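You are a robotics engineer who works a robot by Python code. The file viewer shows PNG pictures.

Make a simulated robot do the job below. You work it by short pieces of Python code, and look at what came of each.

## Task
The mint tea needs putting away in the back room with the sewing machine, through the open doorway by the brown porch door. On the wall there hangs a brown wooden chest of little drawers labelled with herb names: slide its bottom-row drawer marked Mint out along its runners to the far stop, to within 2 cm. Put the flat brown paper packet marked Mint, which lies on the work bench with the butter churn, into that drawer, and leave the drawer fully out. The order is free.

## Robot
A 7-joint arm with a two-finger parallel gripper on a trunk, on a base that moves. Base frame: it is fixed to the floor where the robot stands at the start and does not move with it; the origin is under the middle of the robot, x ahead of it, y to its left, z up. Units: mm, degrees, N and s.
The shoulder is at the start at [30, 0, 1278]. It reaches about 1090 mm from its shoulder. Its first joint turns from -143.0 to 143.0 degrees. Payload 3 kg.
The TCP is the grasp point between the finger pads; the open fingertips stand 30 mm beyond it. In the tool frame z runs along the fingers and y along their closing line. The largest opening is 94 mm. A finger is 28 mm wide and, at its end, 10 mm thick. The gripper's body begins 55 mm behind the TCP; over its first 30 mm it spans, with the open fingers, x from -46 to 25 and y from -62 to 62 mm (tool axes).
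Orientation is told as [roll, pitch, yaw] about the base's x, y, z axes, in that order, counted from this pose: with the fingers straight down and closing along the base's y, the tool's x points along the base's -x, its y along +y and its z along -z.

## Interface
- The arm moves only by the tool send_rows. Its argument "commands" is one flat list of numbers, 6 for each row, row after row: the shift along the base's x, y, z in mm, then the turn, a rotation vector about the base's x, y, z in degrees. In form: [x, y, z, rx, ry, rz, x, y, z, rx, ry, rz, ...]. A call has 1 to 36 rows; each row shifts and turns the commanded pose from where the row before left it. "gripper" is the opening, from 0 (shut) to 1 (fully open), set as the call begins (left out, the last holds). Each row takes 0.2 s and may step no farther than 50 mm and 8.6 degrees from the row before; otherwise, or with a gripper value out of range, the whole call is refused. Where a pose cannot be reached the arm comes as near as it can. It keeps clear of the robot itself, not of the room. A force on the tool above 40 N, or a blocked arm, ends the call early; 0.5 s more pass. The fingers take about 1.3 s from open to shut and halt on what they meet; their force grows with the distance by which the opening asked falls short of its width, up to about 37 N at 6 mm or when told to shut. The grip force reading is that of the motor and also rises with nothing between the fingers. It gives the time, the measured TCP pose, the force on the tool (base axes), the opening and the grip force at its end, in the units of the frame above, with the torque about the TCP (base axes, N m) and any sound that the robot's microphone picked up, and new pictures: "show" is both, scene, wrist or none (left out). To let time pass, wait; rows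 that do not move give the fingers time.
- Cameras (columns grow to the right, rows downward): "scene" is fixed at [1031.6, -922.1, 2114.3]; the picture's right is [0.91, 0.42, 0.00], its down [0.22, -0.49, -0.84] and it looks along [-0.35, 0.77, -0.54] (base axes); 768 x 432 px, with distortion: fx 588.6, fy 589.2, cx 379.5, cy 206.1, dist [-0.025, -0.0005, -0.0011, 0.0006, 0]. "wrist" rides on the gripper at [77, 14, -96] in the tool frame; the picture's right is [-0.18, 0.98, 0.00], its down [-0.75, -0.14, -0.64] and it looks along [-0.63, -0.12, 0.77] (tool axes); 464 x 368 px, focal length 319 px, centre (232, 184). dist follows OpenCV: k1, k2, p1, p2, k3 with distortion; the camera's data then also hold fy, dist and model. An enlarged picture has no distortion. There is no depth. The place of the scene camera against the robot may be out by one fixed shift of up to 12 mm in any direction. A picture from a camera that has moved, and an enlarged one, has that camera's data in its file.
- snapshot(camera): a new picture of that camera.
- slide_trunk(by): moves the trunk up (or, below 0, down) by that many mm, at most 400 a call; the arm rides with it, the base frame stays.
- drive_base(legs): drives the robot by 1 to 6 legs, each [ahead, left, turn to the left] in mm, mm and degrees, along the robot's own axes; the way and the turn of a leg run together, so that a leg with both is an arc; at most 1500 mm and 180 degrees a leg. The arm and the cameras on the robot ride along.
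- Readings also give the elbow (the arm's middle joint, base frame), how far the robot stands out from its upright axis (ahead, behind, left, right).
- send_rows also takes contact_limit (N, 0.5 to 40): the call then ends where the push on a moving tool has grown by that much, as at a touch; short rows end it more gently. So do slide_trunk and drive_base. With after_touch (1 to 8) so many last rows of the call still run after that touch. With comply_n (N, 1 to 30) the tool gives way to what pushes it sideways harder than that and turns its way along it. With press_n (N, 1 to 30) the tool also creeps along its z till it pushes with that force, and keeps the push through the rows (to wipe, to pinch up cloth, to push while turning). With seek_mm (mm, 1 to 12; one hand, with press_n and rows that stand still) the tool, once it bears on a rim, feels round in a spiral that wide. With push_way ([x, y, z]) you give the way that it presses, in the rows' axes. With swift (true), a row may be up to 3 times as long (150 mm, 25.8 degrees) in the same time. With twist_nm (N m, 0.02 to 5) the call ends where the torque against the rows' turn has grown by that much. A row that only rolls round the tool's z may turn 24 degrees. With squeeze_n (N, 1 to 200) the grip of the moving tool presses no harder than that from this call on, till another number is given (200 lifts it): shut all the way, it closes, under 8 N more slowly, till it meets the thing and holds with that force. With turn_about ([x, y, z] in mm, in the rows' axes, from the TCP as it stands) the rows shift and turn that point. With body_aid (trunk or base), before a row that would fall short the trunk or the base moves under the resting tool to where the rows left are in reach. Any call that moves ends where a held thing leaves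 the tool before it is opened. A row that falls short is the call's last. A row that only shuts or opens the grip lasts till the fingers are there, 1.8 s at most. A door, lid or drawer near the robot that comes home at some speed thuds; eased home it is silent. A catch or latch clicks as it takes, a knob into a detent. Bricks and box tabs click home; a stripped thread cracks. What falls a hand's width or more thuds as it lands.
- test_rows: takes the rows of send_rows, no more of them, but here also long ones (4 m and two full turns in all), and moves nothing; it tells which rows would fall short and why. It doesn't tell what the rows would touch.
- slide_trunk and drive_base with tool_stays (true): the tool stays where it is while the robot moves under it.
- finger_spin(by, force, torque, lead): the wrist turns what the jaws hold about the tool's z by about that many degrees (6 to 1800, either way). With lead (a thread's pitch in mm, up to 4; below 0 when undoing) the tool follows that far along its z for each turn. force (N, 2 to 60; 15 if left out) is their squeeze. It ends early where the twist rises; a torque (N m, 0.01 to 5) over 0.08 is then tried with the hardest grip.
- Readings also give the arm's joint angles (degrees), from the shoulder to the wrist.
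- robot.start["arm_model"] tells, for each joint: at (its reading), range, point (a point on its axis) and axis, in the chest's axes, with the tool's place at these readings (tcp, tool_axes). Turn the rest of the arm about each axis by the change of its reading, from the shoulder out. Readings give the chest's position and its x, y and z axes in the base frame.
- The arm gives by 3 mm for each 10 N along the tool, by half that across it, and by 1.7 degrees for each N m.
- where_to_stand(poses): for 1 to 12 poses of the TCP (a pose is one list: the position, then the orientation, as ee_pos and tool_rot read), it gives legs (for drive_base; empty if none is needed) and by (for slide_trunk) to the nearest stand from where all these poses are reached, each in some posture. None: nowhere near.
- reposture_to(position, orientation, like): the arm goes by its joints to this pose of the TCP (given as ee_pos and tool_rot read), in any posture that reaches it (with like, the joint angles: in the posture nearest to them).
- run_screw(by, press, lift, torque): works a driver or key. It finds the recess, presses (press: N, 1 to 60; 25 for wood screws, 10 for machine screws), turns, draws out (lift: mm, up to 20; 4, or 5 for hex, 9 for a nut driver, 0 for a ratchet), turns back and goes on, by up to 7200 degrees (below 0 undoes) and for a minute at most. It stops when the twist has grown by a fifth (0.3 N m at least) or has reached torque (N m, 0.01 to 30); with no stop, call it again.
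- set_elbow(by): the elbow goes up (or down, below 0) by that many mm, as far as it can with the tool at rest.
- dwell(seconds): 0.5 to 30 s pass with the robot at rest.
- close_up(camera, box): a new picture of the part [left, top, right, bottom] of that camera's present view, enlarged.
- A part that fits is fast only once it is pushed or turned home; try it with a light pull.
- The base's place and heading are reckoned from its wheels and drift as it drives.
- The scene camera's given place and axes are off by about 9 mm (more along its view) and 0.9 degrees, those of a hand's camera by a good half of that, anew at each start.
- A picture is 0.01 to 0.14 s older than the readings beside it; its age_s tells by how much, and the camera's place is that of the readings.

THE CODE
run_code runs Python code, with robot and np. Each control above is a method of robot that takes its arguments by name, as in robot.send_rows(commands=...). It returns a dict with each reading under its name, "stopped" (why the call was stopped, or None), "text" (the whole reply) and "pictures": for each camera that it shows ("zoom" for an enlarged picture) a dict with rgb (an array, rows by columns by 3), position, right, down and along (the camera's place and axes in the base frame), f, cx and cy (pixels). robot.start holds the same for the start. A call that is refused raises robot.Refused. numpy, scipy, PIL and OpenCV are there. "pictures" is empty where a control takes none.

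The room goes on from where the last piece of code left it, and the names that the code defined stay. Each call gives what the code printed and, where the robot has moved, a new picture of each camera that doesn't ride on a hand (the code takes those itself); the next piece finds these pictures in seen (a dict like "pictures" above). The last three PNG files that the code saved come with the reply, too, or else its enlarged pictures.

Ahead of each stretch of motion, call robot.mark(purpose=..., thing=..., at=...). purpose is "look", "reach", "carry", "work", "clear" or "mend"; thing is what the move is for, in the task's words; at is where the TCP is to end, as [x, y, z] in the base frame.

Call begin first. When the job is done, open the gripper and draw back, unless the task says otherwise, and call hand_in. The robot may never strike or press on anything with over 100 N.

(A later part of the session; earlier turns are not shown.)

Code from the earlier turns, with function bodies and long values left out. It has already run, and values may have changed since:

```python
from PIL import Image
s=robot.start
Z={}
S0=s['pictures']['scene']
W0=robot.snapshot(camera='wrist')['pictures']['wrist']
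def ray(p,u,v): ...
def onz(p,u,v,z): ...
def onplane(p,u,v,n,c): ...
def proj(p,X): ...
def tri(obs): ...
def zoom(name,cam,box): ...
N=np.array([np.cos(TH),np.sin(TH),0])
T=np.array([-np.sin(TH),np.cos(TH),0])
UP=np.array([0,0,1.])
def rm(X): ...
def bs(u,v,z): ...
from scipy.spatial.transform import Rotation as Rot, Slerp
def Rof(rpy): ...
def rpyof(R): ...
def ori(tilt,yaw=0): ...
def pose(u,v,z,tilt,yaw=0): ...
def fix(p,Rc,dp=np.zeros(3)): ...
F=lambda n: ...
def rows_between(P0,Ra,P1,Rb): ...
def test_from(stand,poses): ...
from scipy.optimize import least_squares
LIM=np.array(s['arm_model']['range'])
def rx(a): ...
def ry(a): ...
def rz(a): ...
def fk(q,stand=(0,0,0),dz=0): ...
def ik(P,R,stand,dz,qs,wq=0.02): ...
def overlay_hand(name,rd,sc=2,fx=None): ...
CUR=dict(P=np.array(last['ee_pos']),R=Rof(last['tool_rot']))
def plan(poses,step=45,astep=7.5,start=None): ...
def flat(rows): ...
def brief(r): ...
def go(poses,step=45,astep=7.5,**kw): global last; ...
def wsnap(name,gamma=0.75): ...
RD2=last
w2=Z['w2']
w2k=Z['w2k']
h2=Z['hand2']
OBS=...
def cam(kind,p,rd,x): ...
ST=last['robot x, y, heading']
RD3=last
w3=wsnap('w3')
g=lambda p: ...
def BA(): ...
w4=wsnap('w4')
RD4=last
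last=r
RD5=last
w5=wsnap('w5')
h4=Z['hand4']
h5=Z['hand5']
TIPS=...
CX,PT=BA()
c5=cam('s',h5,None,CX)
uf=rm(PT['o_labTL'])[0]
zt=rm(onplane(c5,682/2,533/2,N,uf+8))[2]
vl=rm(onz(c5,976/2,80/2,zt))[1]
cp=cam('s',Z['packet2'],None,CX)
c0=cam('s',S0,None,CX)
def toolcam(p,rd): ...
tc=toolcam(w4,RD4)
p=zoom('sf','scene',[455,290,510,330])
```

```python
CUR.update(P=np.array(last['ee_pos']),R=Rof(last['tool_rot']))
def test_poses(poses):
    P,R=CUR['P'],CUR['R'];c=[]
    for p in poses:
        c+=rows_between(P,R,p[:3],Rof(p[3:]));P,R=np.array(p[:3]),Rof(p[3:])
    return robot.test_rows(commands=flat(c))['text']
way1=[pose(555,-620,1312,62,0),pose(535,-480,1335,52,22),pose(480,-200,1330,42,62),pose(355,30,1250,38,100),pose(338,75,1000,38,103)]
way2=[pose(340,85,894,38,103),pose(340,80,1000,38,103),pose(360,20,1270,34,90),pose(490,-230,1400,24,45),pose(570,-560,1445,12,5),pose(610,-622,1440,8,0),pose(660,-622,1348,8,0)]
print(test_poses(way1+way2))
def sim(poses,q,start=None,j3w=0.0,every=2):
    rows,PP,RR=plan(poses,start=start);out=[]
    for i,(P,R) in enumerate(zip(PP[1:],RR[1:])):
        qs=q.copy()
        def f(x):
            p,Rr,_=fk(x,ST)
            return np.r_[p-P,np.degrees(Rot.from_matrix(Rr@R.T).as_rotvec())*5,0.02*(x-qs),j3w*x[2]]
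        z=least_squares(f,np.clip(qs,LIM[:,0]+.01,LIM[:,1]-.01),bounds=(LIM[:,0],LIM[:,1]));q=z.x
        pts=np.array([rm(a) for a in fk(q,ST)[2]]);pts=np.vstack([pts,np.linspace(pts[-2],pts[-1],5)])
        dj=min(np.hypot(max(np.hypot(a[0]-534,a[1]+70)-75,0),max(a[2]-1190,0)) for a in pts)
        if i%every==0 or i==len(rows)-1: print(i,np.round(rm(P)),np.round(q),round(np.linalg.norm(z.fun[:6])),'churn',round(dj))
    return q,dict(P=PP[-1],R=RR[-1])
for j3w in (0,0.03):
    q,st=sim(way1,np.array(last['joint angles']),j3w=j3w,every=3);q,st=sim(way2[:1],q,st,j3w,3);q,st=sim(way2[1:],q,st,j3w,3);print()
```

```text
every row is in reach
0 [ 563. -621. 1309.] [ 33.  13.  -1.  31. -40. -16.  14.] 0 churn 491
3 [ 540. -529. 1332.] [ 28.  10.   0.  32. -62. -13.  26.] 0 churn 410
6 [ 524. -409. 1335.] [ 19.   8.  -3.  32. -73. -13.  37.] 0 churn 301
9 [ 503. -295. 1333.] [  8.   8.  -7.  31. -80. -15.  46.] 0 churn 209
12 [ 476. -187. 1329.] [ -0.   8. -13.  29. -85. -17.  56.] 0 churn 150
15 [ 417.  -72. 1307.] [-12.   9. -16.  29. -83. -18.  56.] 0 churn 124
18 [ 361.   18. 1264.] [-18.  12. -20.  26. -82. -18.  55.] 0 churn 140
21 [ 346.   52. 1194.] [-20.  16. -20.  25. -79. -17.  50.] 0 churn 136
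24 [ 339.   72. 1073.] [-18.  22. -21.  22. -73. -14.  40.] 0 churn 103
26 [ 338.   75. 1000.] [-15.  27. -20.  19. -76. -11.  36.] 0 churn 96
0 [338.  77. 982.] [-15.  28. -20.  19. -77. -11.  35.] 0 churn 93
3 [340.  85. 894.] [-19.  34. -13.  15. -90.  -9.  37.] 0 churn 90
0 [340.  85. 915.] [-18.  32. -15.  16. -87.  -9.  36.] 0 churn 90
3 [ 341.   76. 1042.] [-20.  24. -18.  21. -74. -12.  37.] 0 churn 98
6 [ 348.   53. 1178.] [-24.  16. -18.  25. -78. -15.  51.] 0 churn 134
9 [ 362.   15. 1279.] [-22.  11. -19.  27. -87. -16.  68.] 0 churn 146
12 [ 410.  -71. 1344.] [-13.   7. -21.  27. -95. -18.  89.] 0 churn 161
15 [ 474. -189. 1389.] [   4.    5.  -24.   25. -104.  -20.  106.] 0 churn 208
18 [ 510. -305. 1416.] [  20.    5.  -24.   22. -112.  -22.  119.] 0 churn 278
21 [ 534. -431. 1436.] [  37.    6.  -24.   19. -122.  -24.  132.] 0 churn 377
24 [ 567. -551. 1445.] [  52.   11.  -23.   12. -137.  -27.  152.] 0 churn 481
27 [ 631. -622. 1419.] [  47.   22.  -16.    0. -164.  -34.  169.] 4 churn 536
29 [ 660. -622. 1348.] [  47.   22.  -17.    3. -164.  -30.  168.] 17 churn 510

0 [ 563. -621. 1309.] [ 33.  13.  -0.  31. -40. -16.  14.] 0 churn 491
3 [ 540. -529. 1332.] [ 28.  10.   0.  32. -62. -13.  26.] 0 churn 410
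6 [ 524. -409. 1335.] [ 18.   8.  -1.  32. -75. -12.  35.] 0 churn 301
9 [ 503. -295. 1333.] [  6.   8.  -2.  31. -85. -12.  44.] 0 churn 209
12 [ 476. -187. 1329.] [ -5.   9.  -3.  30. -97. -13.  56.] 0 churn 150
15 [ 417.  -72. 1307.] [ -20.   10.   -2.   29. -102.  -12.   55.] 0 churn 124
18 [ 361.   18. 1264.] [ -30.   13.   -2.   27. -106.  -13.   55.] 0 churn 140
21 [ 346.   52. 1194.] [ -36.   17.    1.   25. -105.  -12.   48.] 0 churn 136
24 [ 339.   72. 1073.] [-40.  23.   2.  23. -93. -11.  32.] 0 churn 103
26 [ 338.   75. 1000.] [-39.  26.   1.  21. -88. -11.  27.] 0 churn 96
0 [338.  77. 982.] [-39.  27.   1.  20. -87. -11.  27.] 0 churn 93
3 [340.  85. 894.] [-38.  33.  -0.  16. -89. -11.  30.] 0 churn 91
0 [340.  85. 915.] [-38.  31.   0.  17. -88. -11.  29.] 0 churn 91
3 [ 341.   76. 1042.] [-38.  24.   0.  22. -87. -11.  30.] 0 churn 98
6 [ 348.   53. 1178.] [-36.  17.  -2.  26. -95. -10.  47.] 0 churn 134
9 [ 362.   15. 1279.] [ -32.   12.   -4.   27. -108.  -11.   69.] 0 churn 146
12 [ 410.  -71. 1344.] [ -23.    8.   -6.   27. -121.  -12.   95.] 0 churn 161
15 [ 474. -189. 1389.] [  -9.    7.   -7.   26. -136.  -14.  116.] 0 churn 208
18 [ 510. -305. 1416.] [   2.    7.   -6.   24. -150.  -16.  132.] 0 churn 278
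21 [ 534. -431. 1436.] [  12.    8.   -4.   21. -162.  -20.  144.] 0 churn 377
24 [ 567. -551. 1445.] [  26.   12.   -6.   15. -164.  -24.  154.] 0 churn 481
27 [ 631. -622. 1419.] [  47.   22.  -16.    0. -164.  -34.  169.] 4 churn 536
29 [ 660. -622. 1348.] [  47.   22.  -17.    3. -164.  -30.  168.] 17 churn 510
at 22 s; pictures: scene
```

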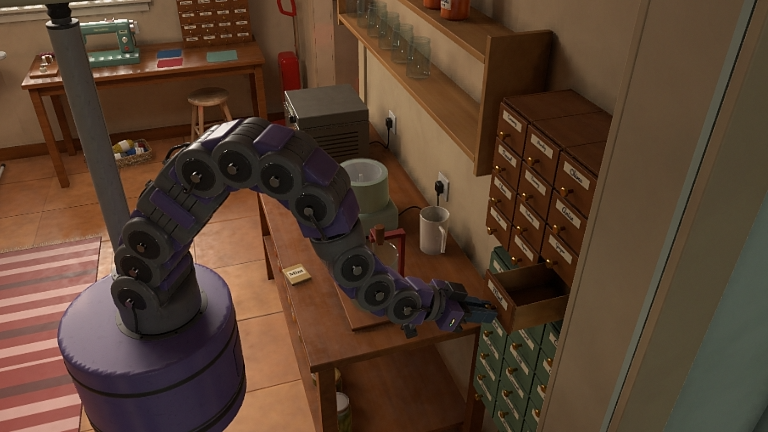

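```python
way1=[pose(555,-620,1310,63,0),pose(535,-480,1335,52,22),pose(480,-200,1330,42,62),pose(358,20,1250,38,100),pose(342,65,1070,38,103)]
rows,PP,RR=plan(way1);print(len(rows),robot.test_rows(commands=flat(rows))['text'])
robot.mark(purpose='clear',thing='knob of the drawer marked Mint',at=way1[0][:3])
r=robot.send_rows(commands=[0]*6,gripper=0.42);last=r;brief(r)
CUR.update(P=np.array(last['ee_pos']),R=Rof(last['tool_rot']))
robot.mark(purpose='reach',thing='paper packet marked Mint',at=way1[-1][:3])
r=go(way1,gripper=0.94);print(r['text'])
```

```text
24 every row is in reach
stopped None | room [ 582.72 -624.14 1303.  ] rot [1.0, -65.0, 41.8] F(room) [-0.64  0.19 -0.2 ] gap 39.7 grip 0.0 q [32.7, 13.3, -0.6, 30.5, -38.8, -16.9, 13.7]
stopped None | room [ 341.79   66.91 1069.7 ] rot [0.2, -38.0, 145.3] F(room) [-0.34 -0.23 -0.4 ] gap 88.9 grip 0.1 q [-19.0, 22.0, -19.7, 22.6, -72.8, -14.0, 36.9]
time_s: 28.2
ee_pos: [206.3, 280.6, 1069.7]
tool_rot: [0.2, -38.0, 145.3]
force: [-0.1, -0.4, -0.4]
torque: [0.02, -0.04, 0.02]
finger_gap: 88.9
grip_force: 0.1
joint angles: [-19.0, 22.0, -19.7, 22.6, -72.8, -14.0, 36.9]
elbow: [302.9, 109.5, 1466.1]
joints allow a turn about the tool's z of: [140.0, -220.0]
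trunk travel left (down, up): [-369.0, 21.0]
robot x, y, heading: [229.9, -330.8, 43.1]
stands out: [490.0, 296.0, 504.0, 263.0]
chest position: [229.7, -323.8, 1361.4]
chest axes: [[0.7325, 0.6808, -0.0023], [-0.6808, 0.7325, -0.0032], [-0.0005, 0.0039, 1.0]]
at 28 s; pictures: scene
```

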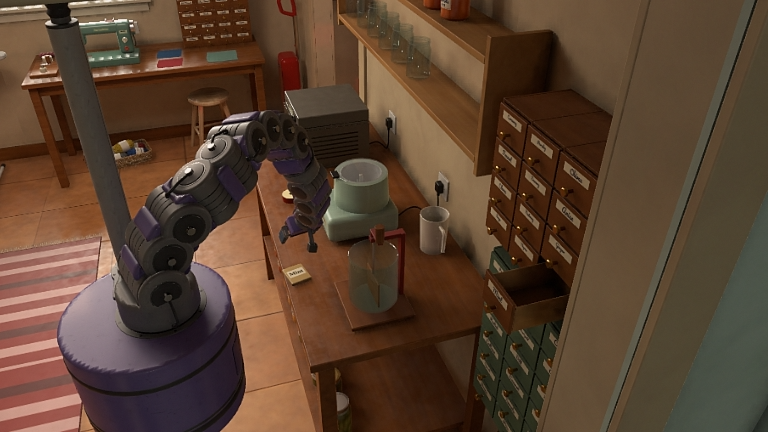

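```python
RD6=last
w6=wsnap('w6')
print(w6['position'],np.array(last['ee_pos'])+Rof(last['tool_rot'])@[77,14,-96])
print(2*proj(cam('w',w6,RD6,CX),bs(331,120,875)))
```

```text
[ 296.   202.5 1098.2] [ 297.02  201.16 1097.98]
[ 405.61 -223.01]
at 28 s; pictures: w6.png
```

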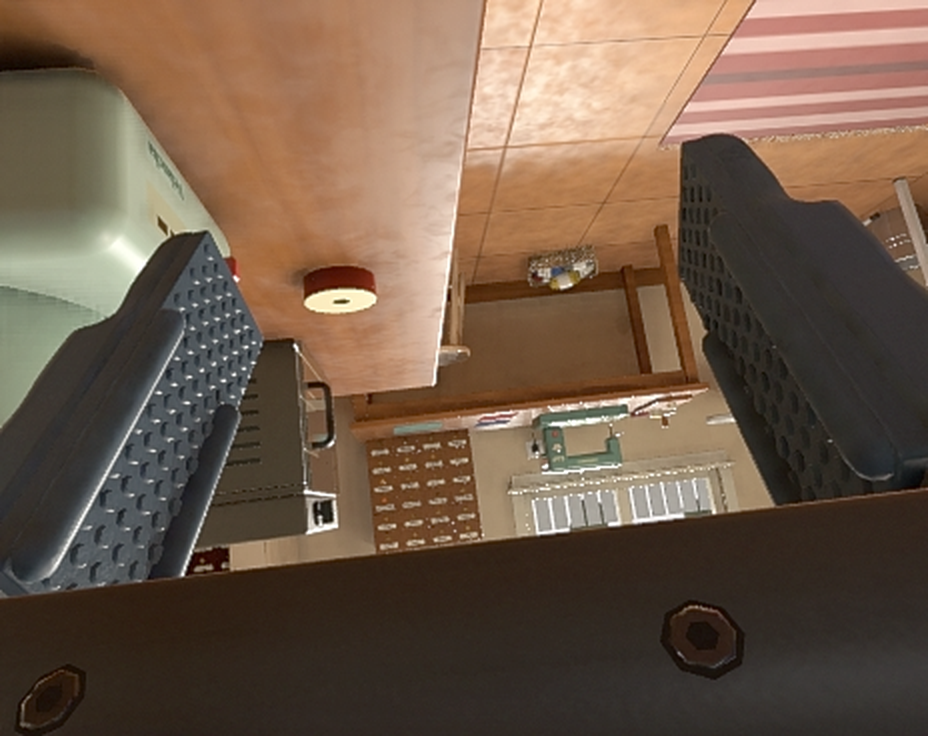

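```python
p=zoom('w6s','wrist',[125,120,235,207]);Image.fromarray(p['rgb']).resize((928,736),Image.LANCZOS).save('w6s.png')
zoom('hand6','scene',[265,205,425,320]);overlay_hand('hand6',last,fx=lambda n:cam('s',Z[n],None,CX))
cb=cam('s',Z['bench_far'],None,CX);cw=cam('w',w6,RD6,CX)
for n,a,b_ in [('spool hole',(273,190),(341/2,301/2)),('far corner',(162,55),(436/2,386/2)),('oven foot',(296,141),(295/2,339/2))]:
    X,e=tri([(cb,*a),(cw,*b_)]);print(n,rm(X),e)
```

```text
-1 -14 44.45 [244.96  88.61]
-1 -14 54.45 [256.01  85.04]
-1 14 44.45 [257.71 119.17]
-1 14 54.45 [268.77 115.51]
1 -14 44.45 [144.43 121.08]
1 -14 54.45 [132.85 124.82]
1 14 44.45 [157.09 152.41]
1 14 54.45 [145.5  156.24]
spool hole [407.02 625.21 869.49] [1.3554994479975684, 1.3554994479972855]
far corner [ 284.99 1240.41  858.25] [4.954270276211634, 4.954270276211623]
oven foot [486.09 811.46 852.79] [0.12934682166936332, 0.12934682166936864]
at 28 s; pictures: w6s.png, hand6.png
```

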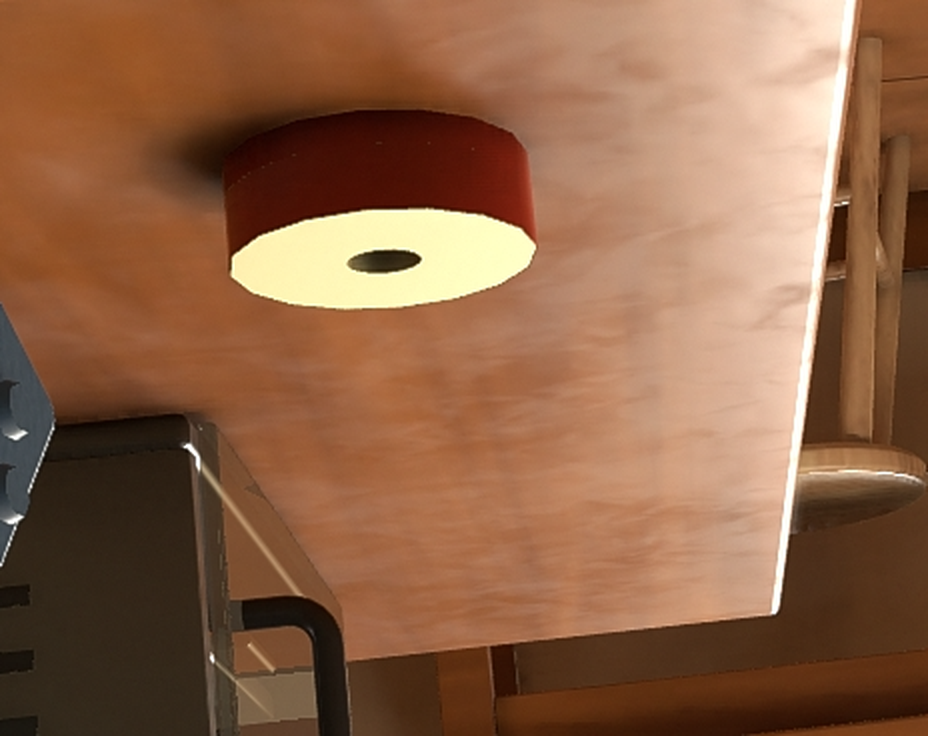

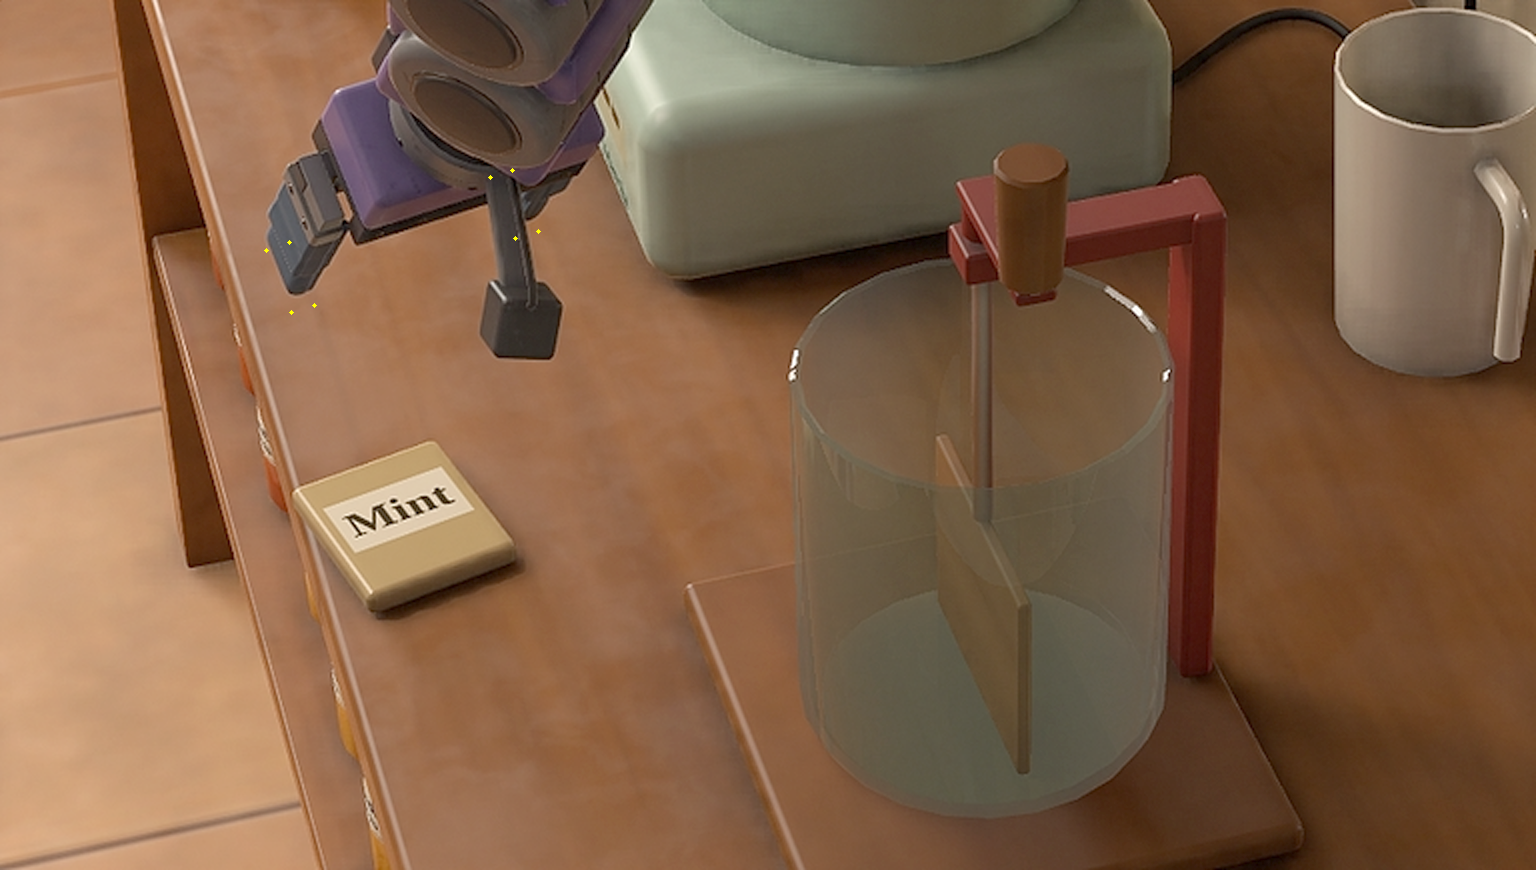

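```python
def go(poses,step=45,astep=7.5,settle=0,**kw):
    global last
    rows,PP,RR=plan(poses,step,astep)
    t=robot.test_rows(commands=flat(rows))['text']
    if 'every row' not in t: print('NOT RUN',t);return None
    r=robot.send_rows(commands=flat(rows)+[0.]*6*settle,**kw);last=r
    if r['stopped'] or 'out of reach' in r['text']:
        print(r['text']);CUR.update(P=np.array(r['ee_pos']),R=Rof(r['tool_rot']))
    else: CUR.update(P=PP[-1],R=RR[-1])
    brief(r);return r
pg=pose(343,68,925,38,103)
robot.mark(purpose='reach',thing='paper packet marked Mint',at=pg[:3])
r=go([pg],step=32,settle=2)
```

```text
stopped None | room [341.76  67.47 925.  ] rot [0.1, -38.0, 145.3] F(room) [ 0.29 -0.27  0.6 ] gap 88.9 grip 0.1 q [-13.9, 30.9, -17.6, 17.2, -79.1, -9.6, 30.2]
at 31 s; pictures: scene
```

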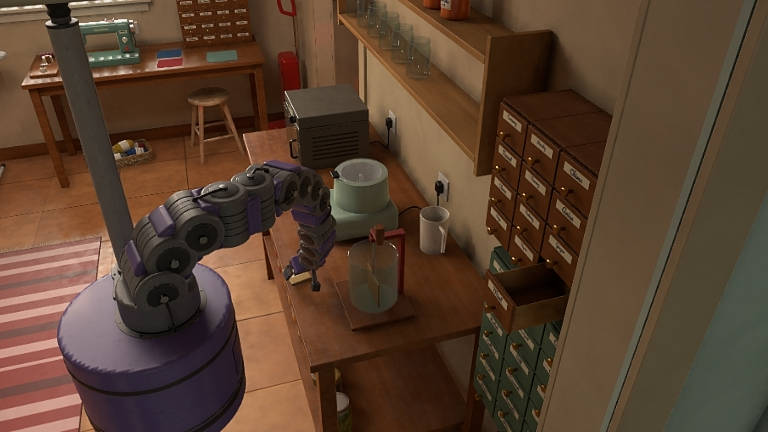

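```python
RD7=last
w7=wsnap('w7',1)
print(w7['position'],np.array(last['ee_pos'])+Rof(last['tool_rot'])@[77,14,-96])
p=zoom('w7p','wrist',[125,0,315,150]);Image.fromarray(p['rgb']).resize((1392,1104),Image.LANCZOS).save('w7p.png')
zoom('hand7','scene',[260,215,400,310]);overlay_hand('hand7',last,fx=lambda n:cam('s',Z[n],None,CX))
```

```text
[296.6 202.6 954.3] [296.51 201.43 953.26]
-1 -14 44.45 [298.06 227.23]
-1 -14 54.45 [310.85 222.71]
-1 14 44.45 [312.9  263.24]
-1 14 54.45 [325.7  258.62]
1 -14 44.45 [181.75 268.31]
1 -14 54.45 [168.37 273.04]
1 14 44.45 [196.49 305.19]
1 14 54.45 [183.1  310.02]
at 31 s; pictures: w7.png, w7p.png, hand7.png
```

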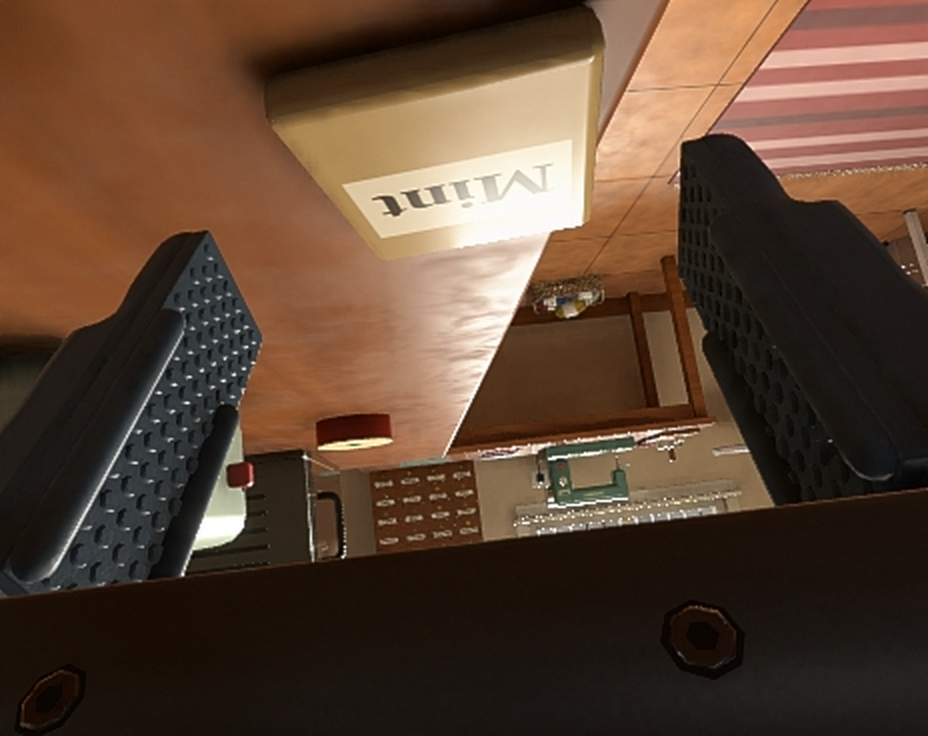

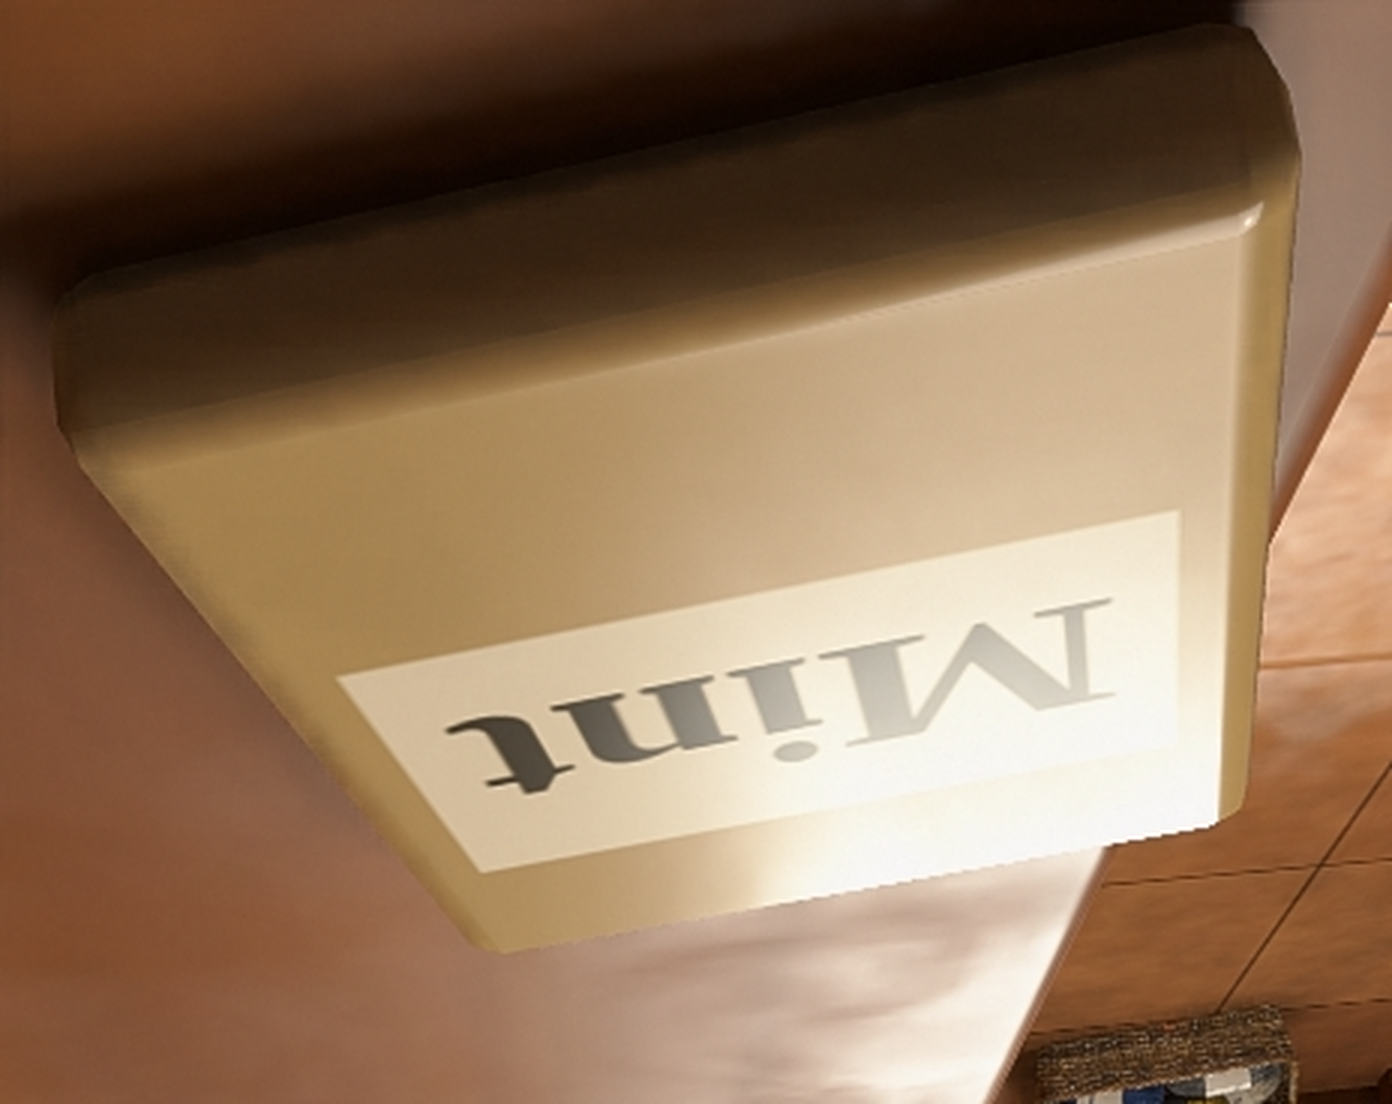

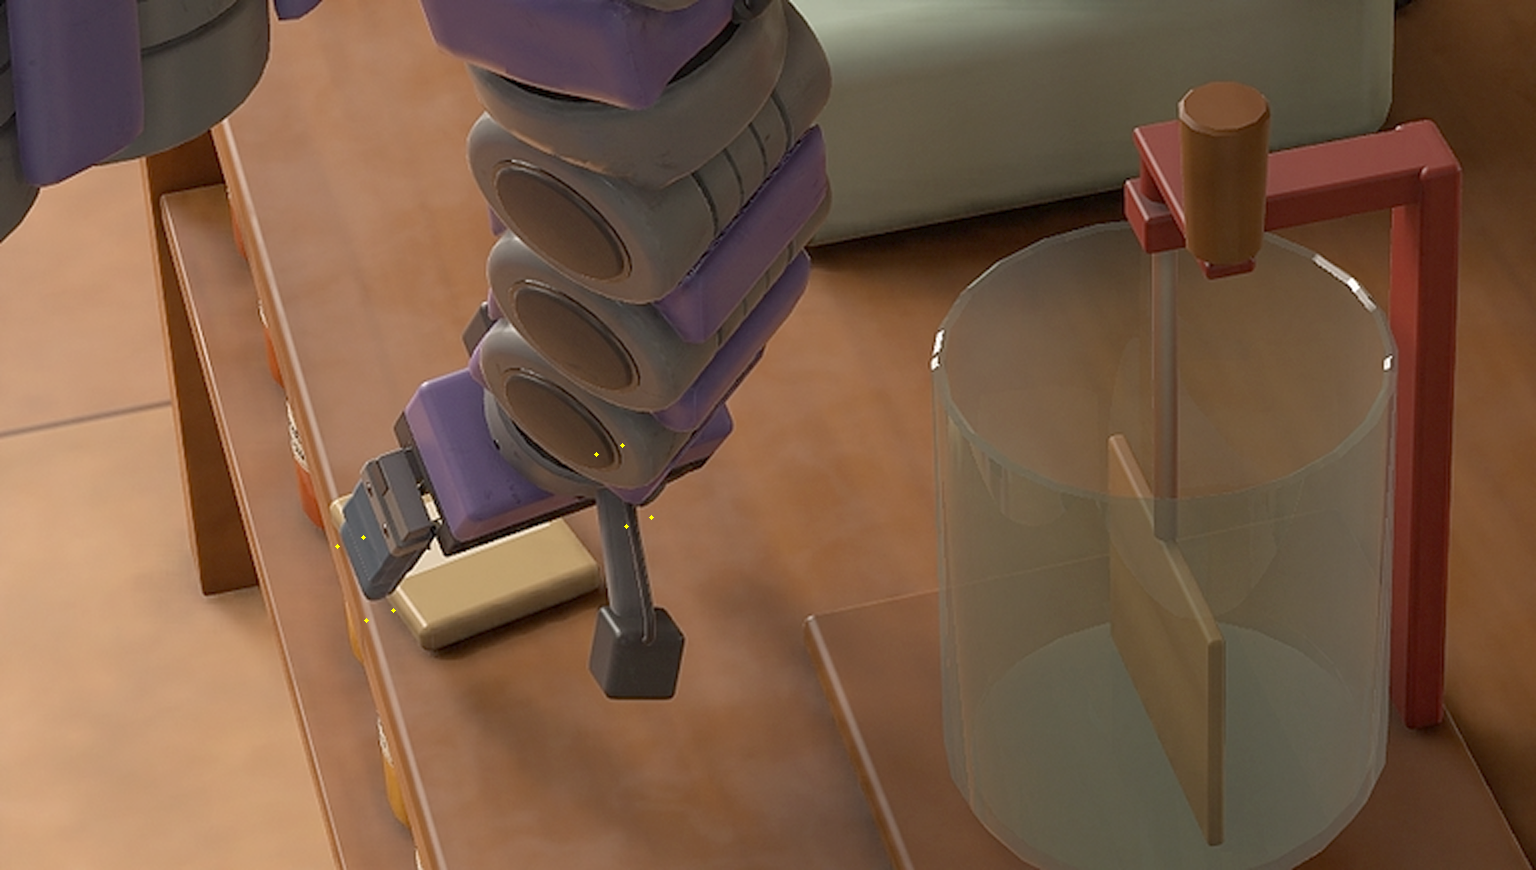

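```python
cw=cam('w',Z['w7p'],RD7,CX)
LS=[(459,390),(883,238),(1003,393),(575,548)];LW=[(1178,748),(481,874),(334,677),(1181,509)]
def dims(P):return np.round([np.linalg.norm(P[i]-P[(i+1)%4]) for i in range(4)],2)
for z in (856,860,864,868):
    A=[onz(cp,a/2,b_/2,z+5) for a,b_ in LS];Bq=[onz(cw,a/3,b_/3,z) for a,b_ in LW]
    d=rm(Bq[1]-Bq[0]+Bq[2]-Bq[3])
    print(z,dims(A),dims(Bq),rm(np.mean(A,0)),rm(np.mean(Bq,0)),np.degrees(np.arctan2(d[1],d[0])))
```

```text
856 [56.89 34.96 56.82 34.79] [68.52 41.7  68.63 42.29] [332.35 142.27 861.  ] [325.89 153.2  856.  ] 13.535831972672407
860 [56.71 34.85 56.64 34.68] [65.69 39.97 65.79 40.54] [331.71 137.41 865.  ] [326.98 145.43 860.  ] 13.53583197267241
864 [56.52 34.74 56.45 34.57] [62.85 38.24 62.95 38.79] [331.07 132.55 869.  ] [328.08 137.65 864.  ] 13.535831972672417
868 [56.34 34.62 56.27 34.46] [60.01 36.52 60.1  37.04] [330.43 127.69 873.  ] [329.17 129.88 868.  ] 13.535831972672396
at 31 s; pictures: none, as the robot has not moved
```

```python
ZT=873.;ya=np.radians(103.4)
AX=bs(np.cos(ya),np.sin(ya),0);LT=np.cross(UP,AX)
def pk(X):return np.round([X@AX,X@LT,X[2]],1)
print('left',[pk(onz(cw,a/3,b_/3,ZT-2.5)) for a,b_ in [(1296,200),(1246,780)]])
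print('right',[pk(onz(cw,a/3,b_/3,ZT-1.2)) for a,b_ in [(100,490),(460,922)]])
print('far',[pk(onz(cw,a/3,b_/3,ZT-0.9)) for a,b_ in [(520,950),(1200,829)]])
print('near top flat',[pk(onz(cw,a/3,b_/3,ZT)) for a,b_ in [(150,472),(1240,232)]])
for z in (860.5,862):print('near bottom',[pk(onz(cw,a/3,b_/3,z)) for a,b_ in [(100,272),(1190,25)]])
print('label',[pk(onz(cw,a/3,b_/3,ZT)) for a,b_ in LW])
print('tcp',pk(np.array(last['ee_pos'])),pk(CUR['P']))
```

```text
left [array([  -1.5, -314.9,  870.5]), array([  71.6, -314.9,  870.5])]
right [array([   0.1, -383.5,  871.8]), array([  68.9, -382.6,  871.8])]
far [array([  76.5, -379.4,  872.1]), array([  76.4, -318.9,  872.1])]
near top flat [array([  -2.3, -379.4,  873. ]), array([  -3.3, -318.3,  873. ])]
near bottom [array([  -3.4, -381.1,  860.5]), array([  -3.9, -319. ,  860.5])]
near bottom [array([  -5.2, -380.4,  862. ]), array([  -5.7, -319.2,  862. ])]
label [array([  57.6, -321.1,  873. ]), array([  57.5, -377.6,  873. ]), array([  23.2, -377.7,  873. ]), array([  22.8, -321.2,  873. ])]
tcp [ -13.6 -348.1  925. ] [ -13.3 -349.4  925. ]
at 31 s; pictures: none, as the robot has not moved
```

```python
Pg=AX*0.3+LT*(-349.2)+UP*899;Rg=Rof(ori(38,103.4))
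d=np.array(rows_between(CUR['P'],CUR['R'],Pg,Rg))/6
rows=[d]*6+[[0,0,-1.5,0,0,0]]*6
print(robot.test_rows(commands=flat(rows))['text'])
robot.mark(purpose='reach',thing='paper packet marked Mint',at=[float(a) for a in Pg-UP*6])
r=robot.send_rows(commands=flat(rows),contact_limit=3.5);last=r;brief(r);print(pk(np.array(r['ee_pos'])))
RD8=last;w8=wsnap('w8',1)
```

```text
every row is in reach
stopped stopped in row 12: the force on the tool changed by as much as was asked; the commanded pose now lies on the row's line, as far along as the tool got | room [338.84  81.58 892.7 ] rot [0.2, -38.2, 146.0] F(room) [ 0.21  0.08 -0.2 ] gap 88.9 grip 0.0 q [-18.1, 33.2, -14.2, 15.3, -86.3, -9.1, 33.5]
[   0.8 -348.5  892.7]
at 34 s; pictures: scene, w8.png
```

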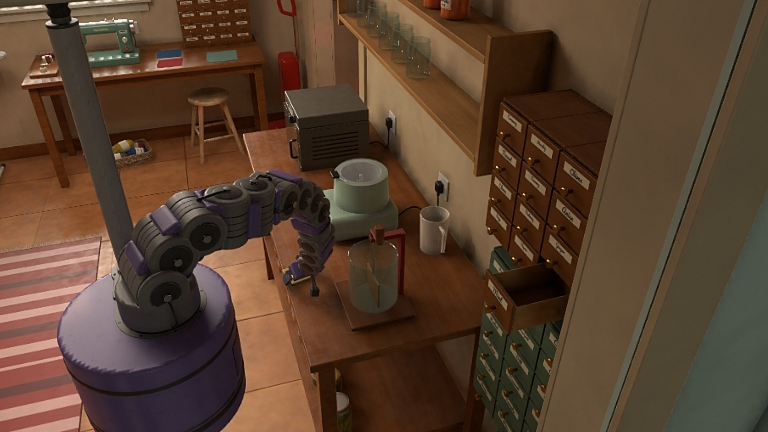

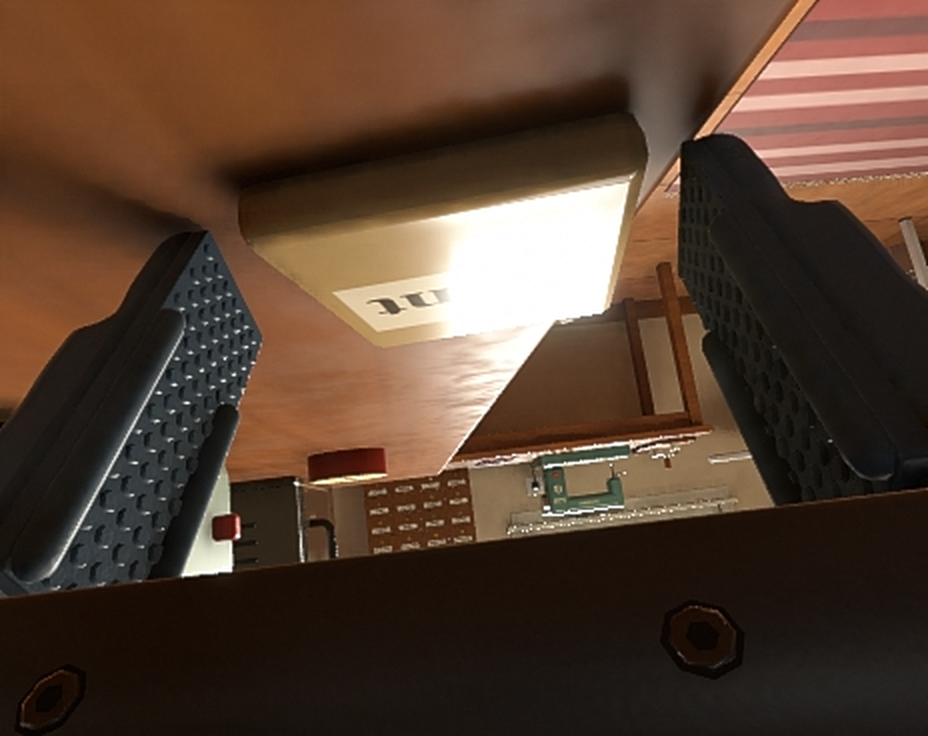

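```python
r=robot.send_rows(commands=[0]*6,gripper=0,squeeze_n=20);last=r;brief(r);print(pk(np.array(r['ee_pos'])))
CUR.update(P=np.array(last['ee_pos']),R=Rof(last['tool_rot']))
RD9=last;w9=wsnap('w9',1)
qa=np.array(last['joint angles'])
for way2 in ([pose(336,82,1000,38,103),pose(345,50,1180,32,78),pose(410,-50,1320,32,38),pose(510,-260,1410,24,8),pose(565,-520,1440,14,0),pose(590,-622,1440,10,0)],):
    q,st=sim(way2+[pose(650,-622,1348,8,0)],qa,every=1)
    rows,_,_=plan(way2);print(len(rows),robot.test_rows(commands=flat(rows))['text'])
```

```text
stopped None | room [339.41  81.32 892.8 ] rot [-0.1, -37.9, 146.0] F(room) [ 0.36 -0.2   0.  ] gap 68.1 grip 16.7 q [-17.8, 33.1, -14.5, 15.4, -85.7, -8.9, 33.1]
[   0.4 -349.   892.8]
0 [338.  82. 913.] [-18.  32. -14.  16. -86.  -9.  34.] 0 churn 92
1 [337.  82. 952.] [-18.  30. -16.  18. -80. -10.  34.] 0 churn 94
2 [336.  82. 991.] [-19.  27. -17.  19. -77. -11.  34.] 0 churn 97
3 [ 336.   81. 1031.] [-22.  24. -17.  21. -70. -12.  35.] 0 churn 108
4 [ 338.   76. 1073.] [-26.  22. -17.  24. -65. -12.  38.] 0 churn 124
5 [ 340.   68. 1114.] [-30.  19. -15.  25. -64. -12.  42.] 0 churn 137
6 [ 342.   58. 1152.] [-33.  17. -14.  27. -66. -11.  48.] 0 churn 144
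7 [ 345.   49. 1184.] [-35.  15. -11.  28. -69. -10.  54.] 0 churn 145
8 [ 351.   37. 1212.] [-37.  14.  -9.  29. -69.  -8.  57.] 0 churn 139
9 [ 360.   24. 1237.] [-39.  12.  -6.  29. -71.  -6.  61.] 0 churn 131
10 [ 371.    8. 1261.] [-41.  11.  -2.  30. -74.  -4.  63.] 0 churn 127
11 [ 384.  -10. 1283.] [-42.  10.   3.  30. -75.  -0.  62.] 0 churn 127
12 [ 398.  -30. 1303.] [-43.   9.   6.  30. -74.   2.  62.] 0 churn 131
13 [ 411.  -51. 1321.] [-42.   8.   8.  30. -73.   4.  63.] 0 churn 140
14 [ 425.  -76. 1339.] [-43.   7.  13.  29. -72.   7.  58.] 0 churn 152
15 [ 442. -107. 1356.] [-42.   6.  17.  28. -71.  10.  54.] 0 churn 167
16 [ 460. -140. 1372.] [-42.   6.  20.  27. -70.  12.  50.] 0 churn 184
17 [ 477. -177. 1386.] [-41.   5.  22.  26. -70.  14.  47.] 0 churn 202
18 [ 493. -214. 1399.] [-40.   5.  24.  25. -69.  16.  44.] 0 churn 221
19 [ 507. -250. 1408.] [-39.   4.  26.  24. -69.  18.  42.] 0 churn 243
20 [ 517. -286. 1415.] [-38.   4.  27.  23. -69.  19.  38.] 0 churn 266
21 [ 526. -324. 1421.] [-38.   4.  29.  21. -69.  21.  32.] 0 churn 292
22 [ 534. -362. 1427.] [-38.   4.  31.  20. -68.  22.  25.] 0 churn 322
23 [ 542. -401. 1432.] [-38.   4.  32.  18. -68.  23.  19.] 0 churn 353
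24 [ 549. -440. 1436.] [-39.   4.  33.  15. -66.  25.  12.] 0 churn 385
25 [ 556. -479. 1439.] [-40.   5.  33.  12. -64.  26.   4.] 0 churn 417
26 [ 565. -518. 1440.] [-42.   7.  33.   9. -58.  27.  -6.] 0 churn 450
27 [ 573. -565. 1440.] [-37.  11.  31.   5. -45.  29. -19.] 0 churn 490
28 [ 582. -609. 1440.] [-26.  16.  27.   3. -30.  32. -29.] 0 churn 529
29 [ 594. -622. 1439.] [-20.  19.  24.   1. -21.  34. -31.] 0 churn 541
30 [ 613. -622. 1415.] [-16.  21.  22.  -0. -15.  34. -31.] 0 churn 533
31 [ 637. -622. 1373.] [-12.  24.  20.  -1.  -9.  34. -30.] 0 churn 512
32 [ 650. -622. 1348.] [ -9.  25.  19.  -2.  -5.  34. -29.] 0 churn 499
27 every row is in reach
at 35 s; pictures: scene, w9.png
```

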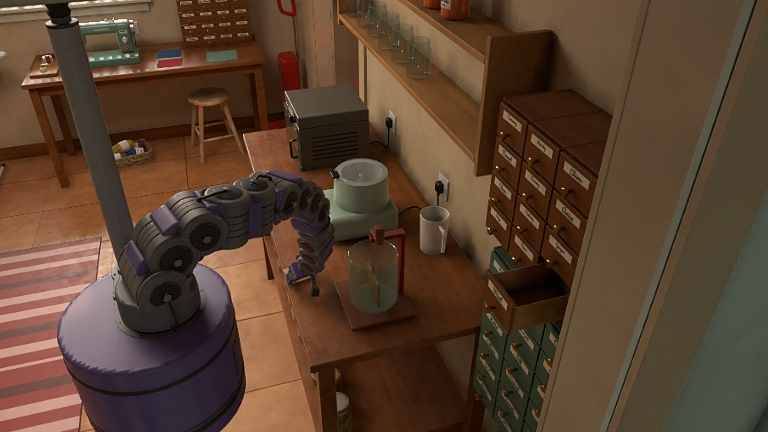

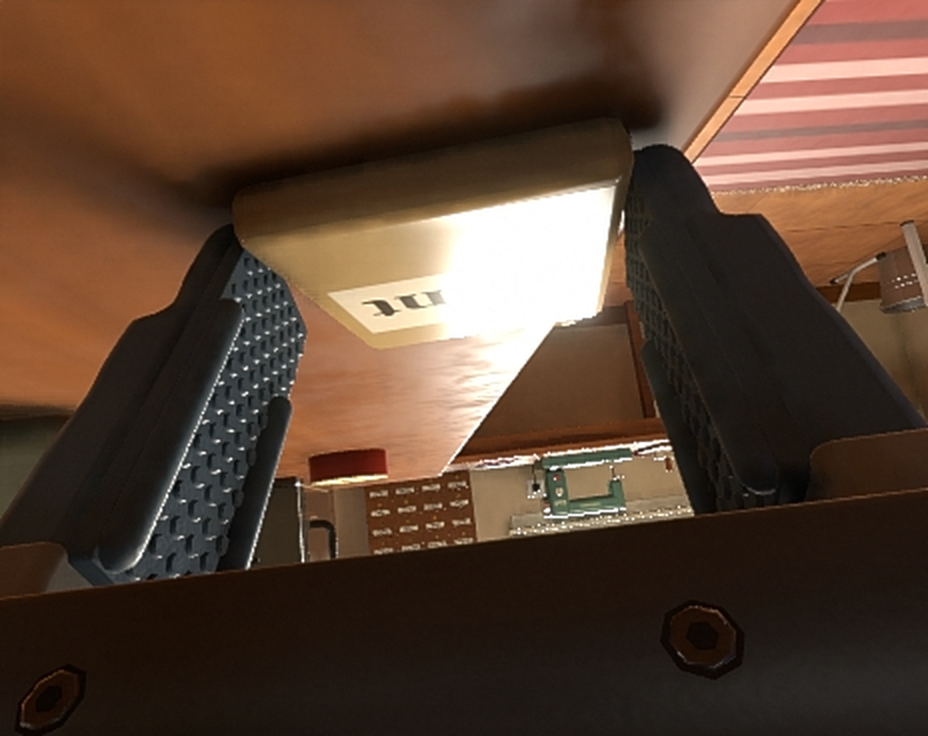

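```python
robot.mark(purpose='carry',thing='paper packet marked Mint',at=pose(655,-622,1348,8)[:3])
r=go([pose(337,82,960,38,103)],step=28)
RD10=last;w10=wsnap('w10',1)
import io,contextlib,itertools
qa=np.array(last['joint angles'])
def simq(poses,q,wt=np.ones(7)):
    rows,PP,RR=plan(poses);Q=[];E=0
    for P,R in zip(PP[1:],RR[1:]):
        qs=q.copy()
        def f(x):
            p,Rr,_=fk(x,ST)
            return np.r_[p-P,np.degrees(Rot.from_matrix(Rr@R.T).as_rotvec())*5,0.02*(x-qs)*wt]
        z=least_squares(f,np.clip(qs,LIM[:,0]+.01,LIM[:,1]-.01),bounds=(LIM[:,0],LIM[:,1]),xtol=1e-5,ftol=1e-5);q=z.x;Q.append(q);E=max(E,np.linalg.norm(z.fun[:6]))
    return np.array(Q),E
for (t1,y1),(t2,y2),(t3,y3) in [((32,78),(28,45),(18,20)),((30,70),(26,42),(18,20)),((32,70),(30,40),(18,22)),((32,78),(30,42),(15,25)),((30,72),(26,42),(12,25)),((28,68),(22,42),(12,22))]:
    way2=[pose(342,58,1170,t1,y1),pose(410,-50,1320,t2,y2),pose(520,-260,1410,t3,y3),pose(575,-520,1440,11,4),pose(590,-622,1440,10,0),pose(650,-622,1348,8,0)]
    Q,E=simq(way2,qa);print((t1,y1,t2,y2,t3,y3),np.round(Q.min(0)),np.round(Q.max(0)),np.round(Q[-1]),round(E))
```

```text
stopped None | room [335.99  81.88 959.1 ] rot [0.1, -38.0, 145.5] F(room) [ 0.01 -0.14  0.3 ] gap 67.8 grip 18.3 q [-16.6, 28.9, -18.2, 18.4, -76.3, -10.3, 32.1]
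(32, 78, 28, 45, 18, 20) [ -38.    5.  -26.    2. -164.  -31.   34.] [ 50.  28.  -9.  29. -61.  -7. 168.] [  48.   22.  -18.    3. -164.  -30.  168.] 10
(30, 70, 26, 42, 18, 20) [ -44.    6.  -25.    2. -164.  -31.   34.] [ 49.  28.  -2.  28. -57.  -4. 168.] [  48.   22.  -18.    3. -164.  -30.  168.] 10
(32, 70, 30, 40, 18, 22) [-45.   5. -20.  -2. -72. -11. -32.] [-9. 28. 32. 29. -5. 34. 53.] [ -9.  25.  19.  -2.  -5.  34. -29.] 0
(32, 78, 30, 42, 15, 25) [ -39.    6.  -26.    2. -164.  -31.   34.] [ 49.  28.  -7.  29. -61.  -5. 168.] [  48.   22.  -18.    3. -164.  -30.  168.] 10
(30, 72, 26, 42, 12, 25) [ -42.    6.  -26.    2. -164.  -31.   34.] [ 48.  28.  -6.  28. -59.  -5. 168.] [  48.   22.  -18.    3. -164.  -30.  168.] 10
(28, 68, 22, 42, 12, 22) [ -42.    6.  -26.    2. -164.  -31.   34.] [ 48.  28.  -7.  27. -59.  -5. 168.] [  48.   22.  -18.    3. -164.  -30.  168.] 10
at 36 s; pictures: scene, w10.png
```

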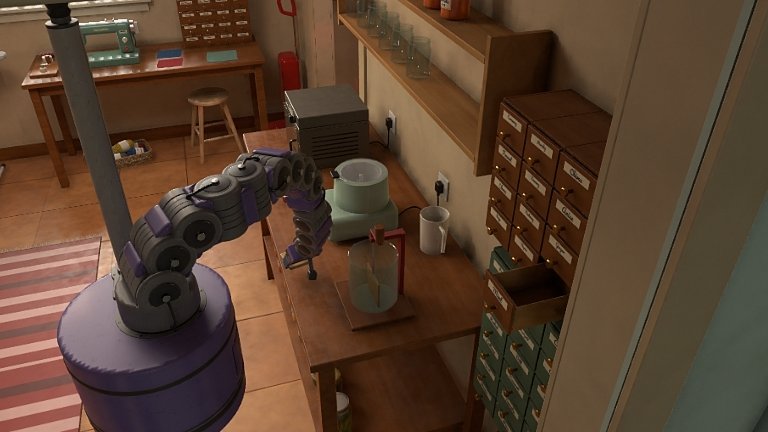

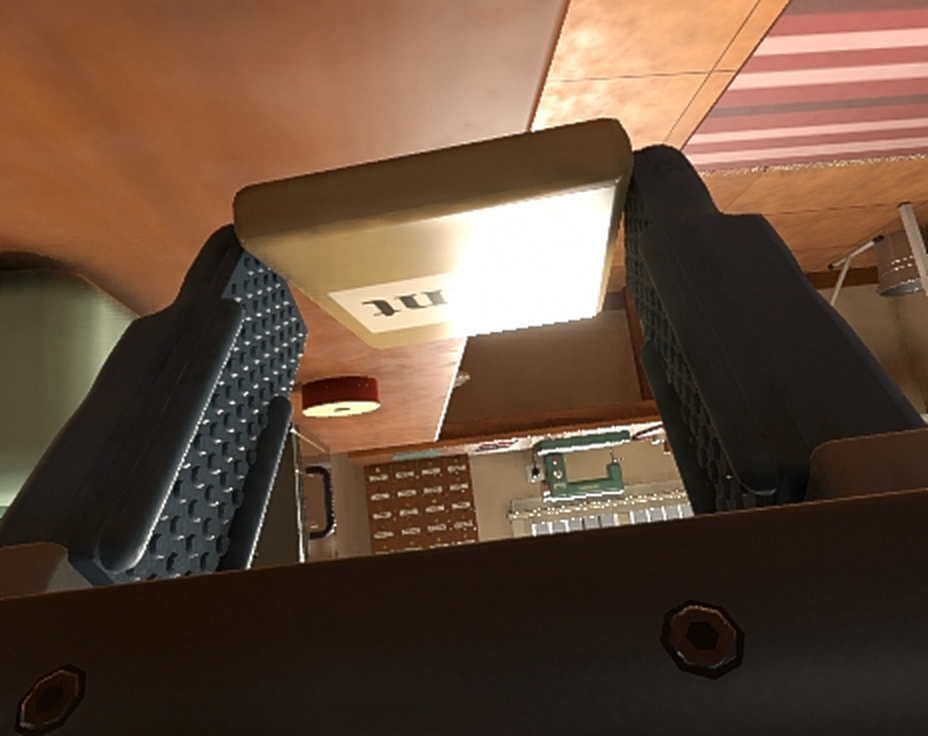

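```python
for t1,t2 in [(30,28),(32,32),(34,36),(38,40),(40,44),(42,48)]:
  for y2,(t3,y3) in [(38,(24,12)),(42,(18,18))]:
    way2=[pose(342,58,1170,t1,72),pose(415,-45,1320,t2,y2),pose(525,-260,1410,t3,y3),pose(578,-520,1440,11,3),pose(590,-622,1440,10,0),pose(650,-622,1348,8,0)]
    Q,E=simq(way2,qa);print((t1,t2,y2,t3,y3),np.round(Q.min(0)),np.round(Q.max(0)),np.round(Q[-1]),round(E))
```

```text
(30, 28, 38, 24, 12) [ -42.    5.  -26.    2. -164.  -31.   34.] [ 50.  28.  -5.  28. -59.  -4. 168.] [  48.   22.  -18.    3. -164.  -30.  168.] 10
(30, 28, 42, 18, 18) [ -41.    6.  -26.    2. -164.  -31.   34.] [ 49.  28.  -6.  28. -59.  -5. 168.] [  48.   22.  -18.    3. -164.  -30.  168.] 10
(32, 32, 38, 24, 12) [-43.   5. -19.  -2. -72. -11. -31.] [-9. 28. 31. 29. -5. 34. 55.] [ -9.  25.  19.  -2.  -5.  34. -29.] 0
(32, 32, 42, 18, 18) [-46.   5. -19.  -2. -72. -11. -32.] [-9. 28. 33. 29. -5. 34. 55.] [ -9.  25.  19.  -2.  -5.  34. -29.] 0
(34, 36, 38, 24, 12) [-40.   6. -20.  -2. -72. -12. -31.] [-9. 28. 29. 30. -5. 34. 53.] [ -9.  25.  19.  -2.  -5.  34. -29.] 0
(34, 36, 42, 18, 18) [-42.   6. -20.  -2. -72. -12. -31.] [-9. 28. 31. 30. -5. 34. 51.] [ -9.  25.  19.  -2.  -5.  34. -29.] 0
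(38, 40, 38, 24, 12) [-39.   6. -20.  -1. -71. -13. -30.] [-9. 28. 26. 31. -6. 34. 46.] [ -9.  25.  18.  -1.  -6.  34. -28.] 0
(38, 40, 42, 18, 18) [-38.   6. -20.  -2. -71. -13. -31.] [-9. 28. 28. 31. -5. 34. 45.] [ -9.  25.  19.  -2.  -5.  34. -29.] 0
(40, 44, 38, 24, 12) [-39.   6. -20.  -1. -71. -14. -30.] [-9. 28. 25. 32. -6. 33. 43.] [ -9.  25.  18.  -1.  -6.  33. -28.] 0
(40, 44, 42, 18, 18) [-38.   6. -20.  -1. -71. -14. -30.] [-9. 28. 27. 32. -5. 34. 42.] [ -9.  25.  18.  -1.  -5.  34. -29.] 0
(42, 48, 38, 24, 12) [-39.   6. -20.  -1. -71. -15. -29.] [-8. 28. 23. 33. -6. 33. 39.] [ -8.  25.  18.  -1.  -6.  33. -28.] 0
(42, 48, 42, 18, 18) [-38.   6. -20.  -1. -71. -15. -30.] [-9. 28. 26. 33. -6. 33. 38.] [ -9.  25.  18.  -1.  -6.  33. -28.] 0
at 36 s; pictures: none, as the robot has not moved
```

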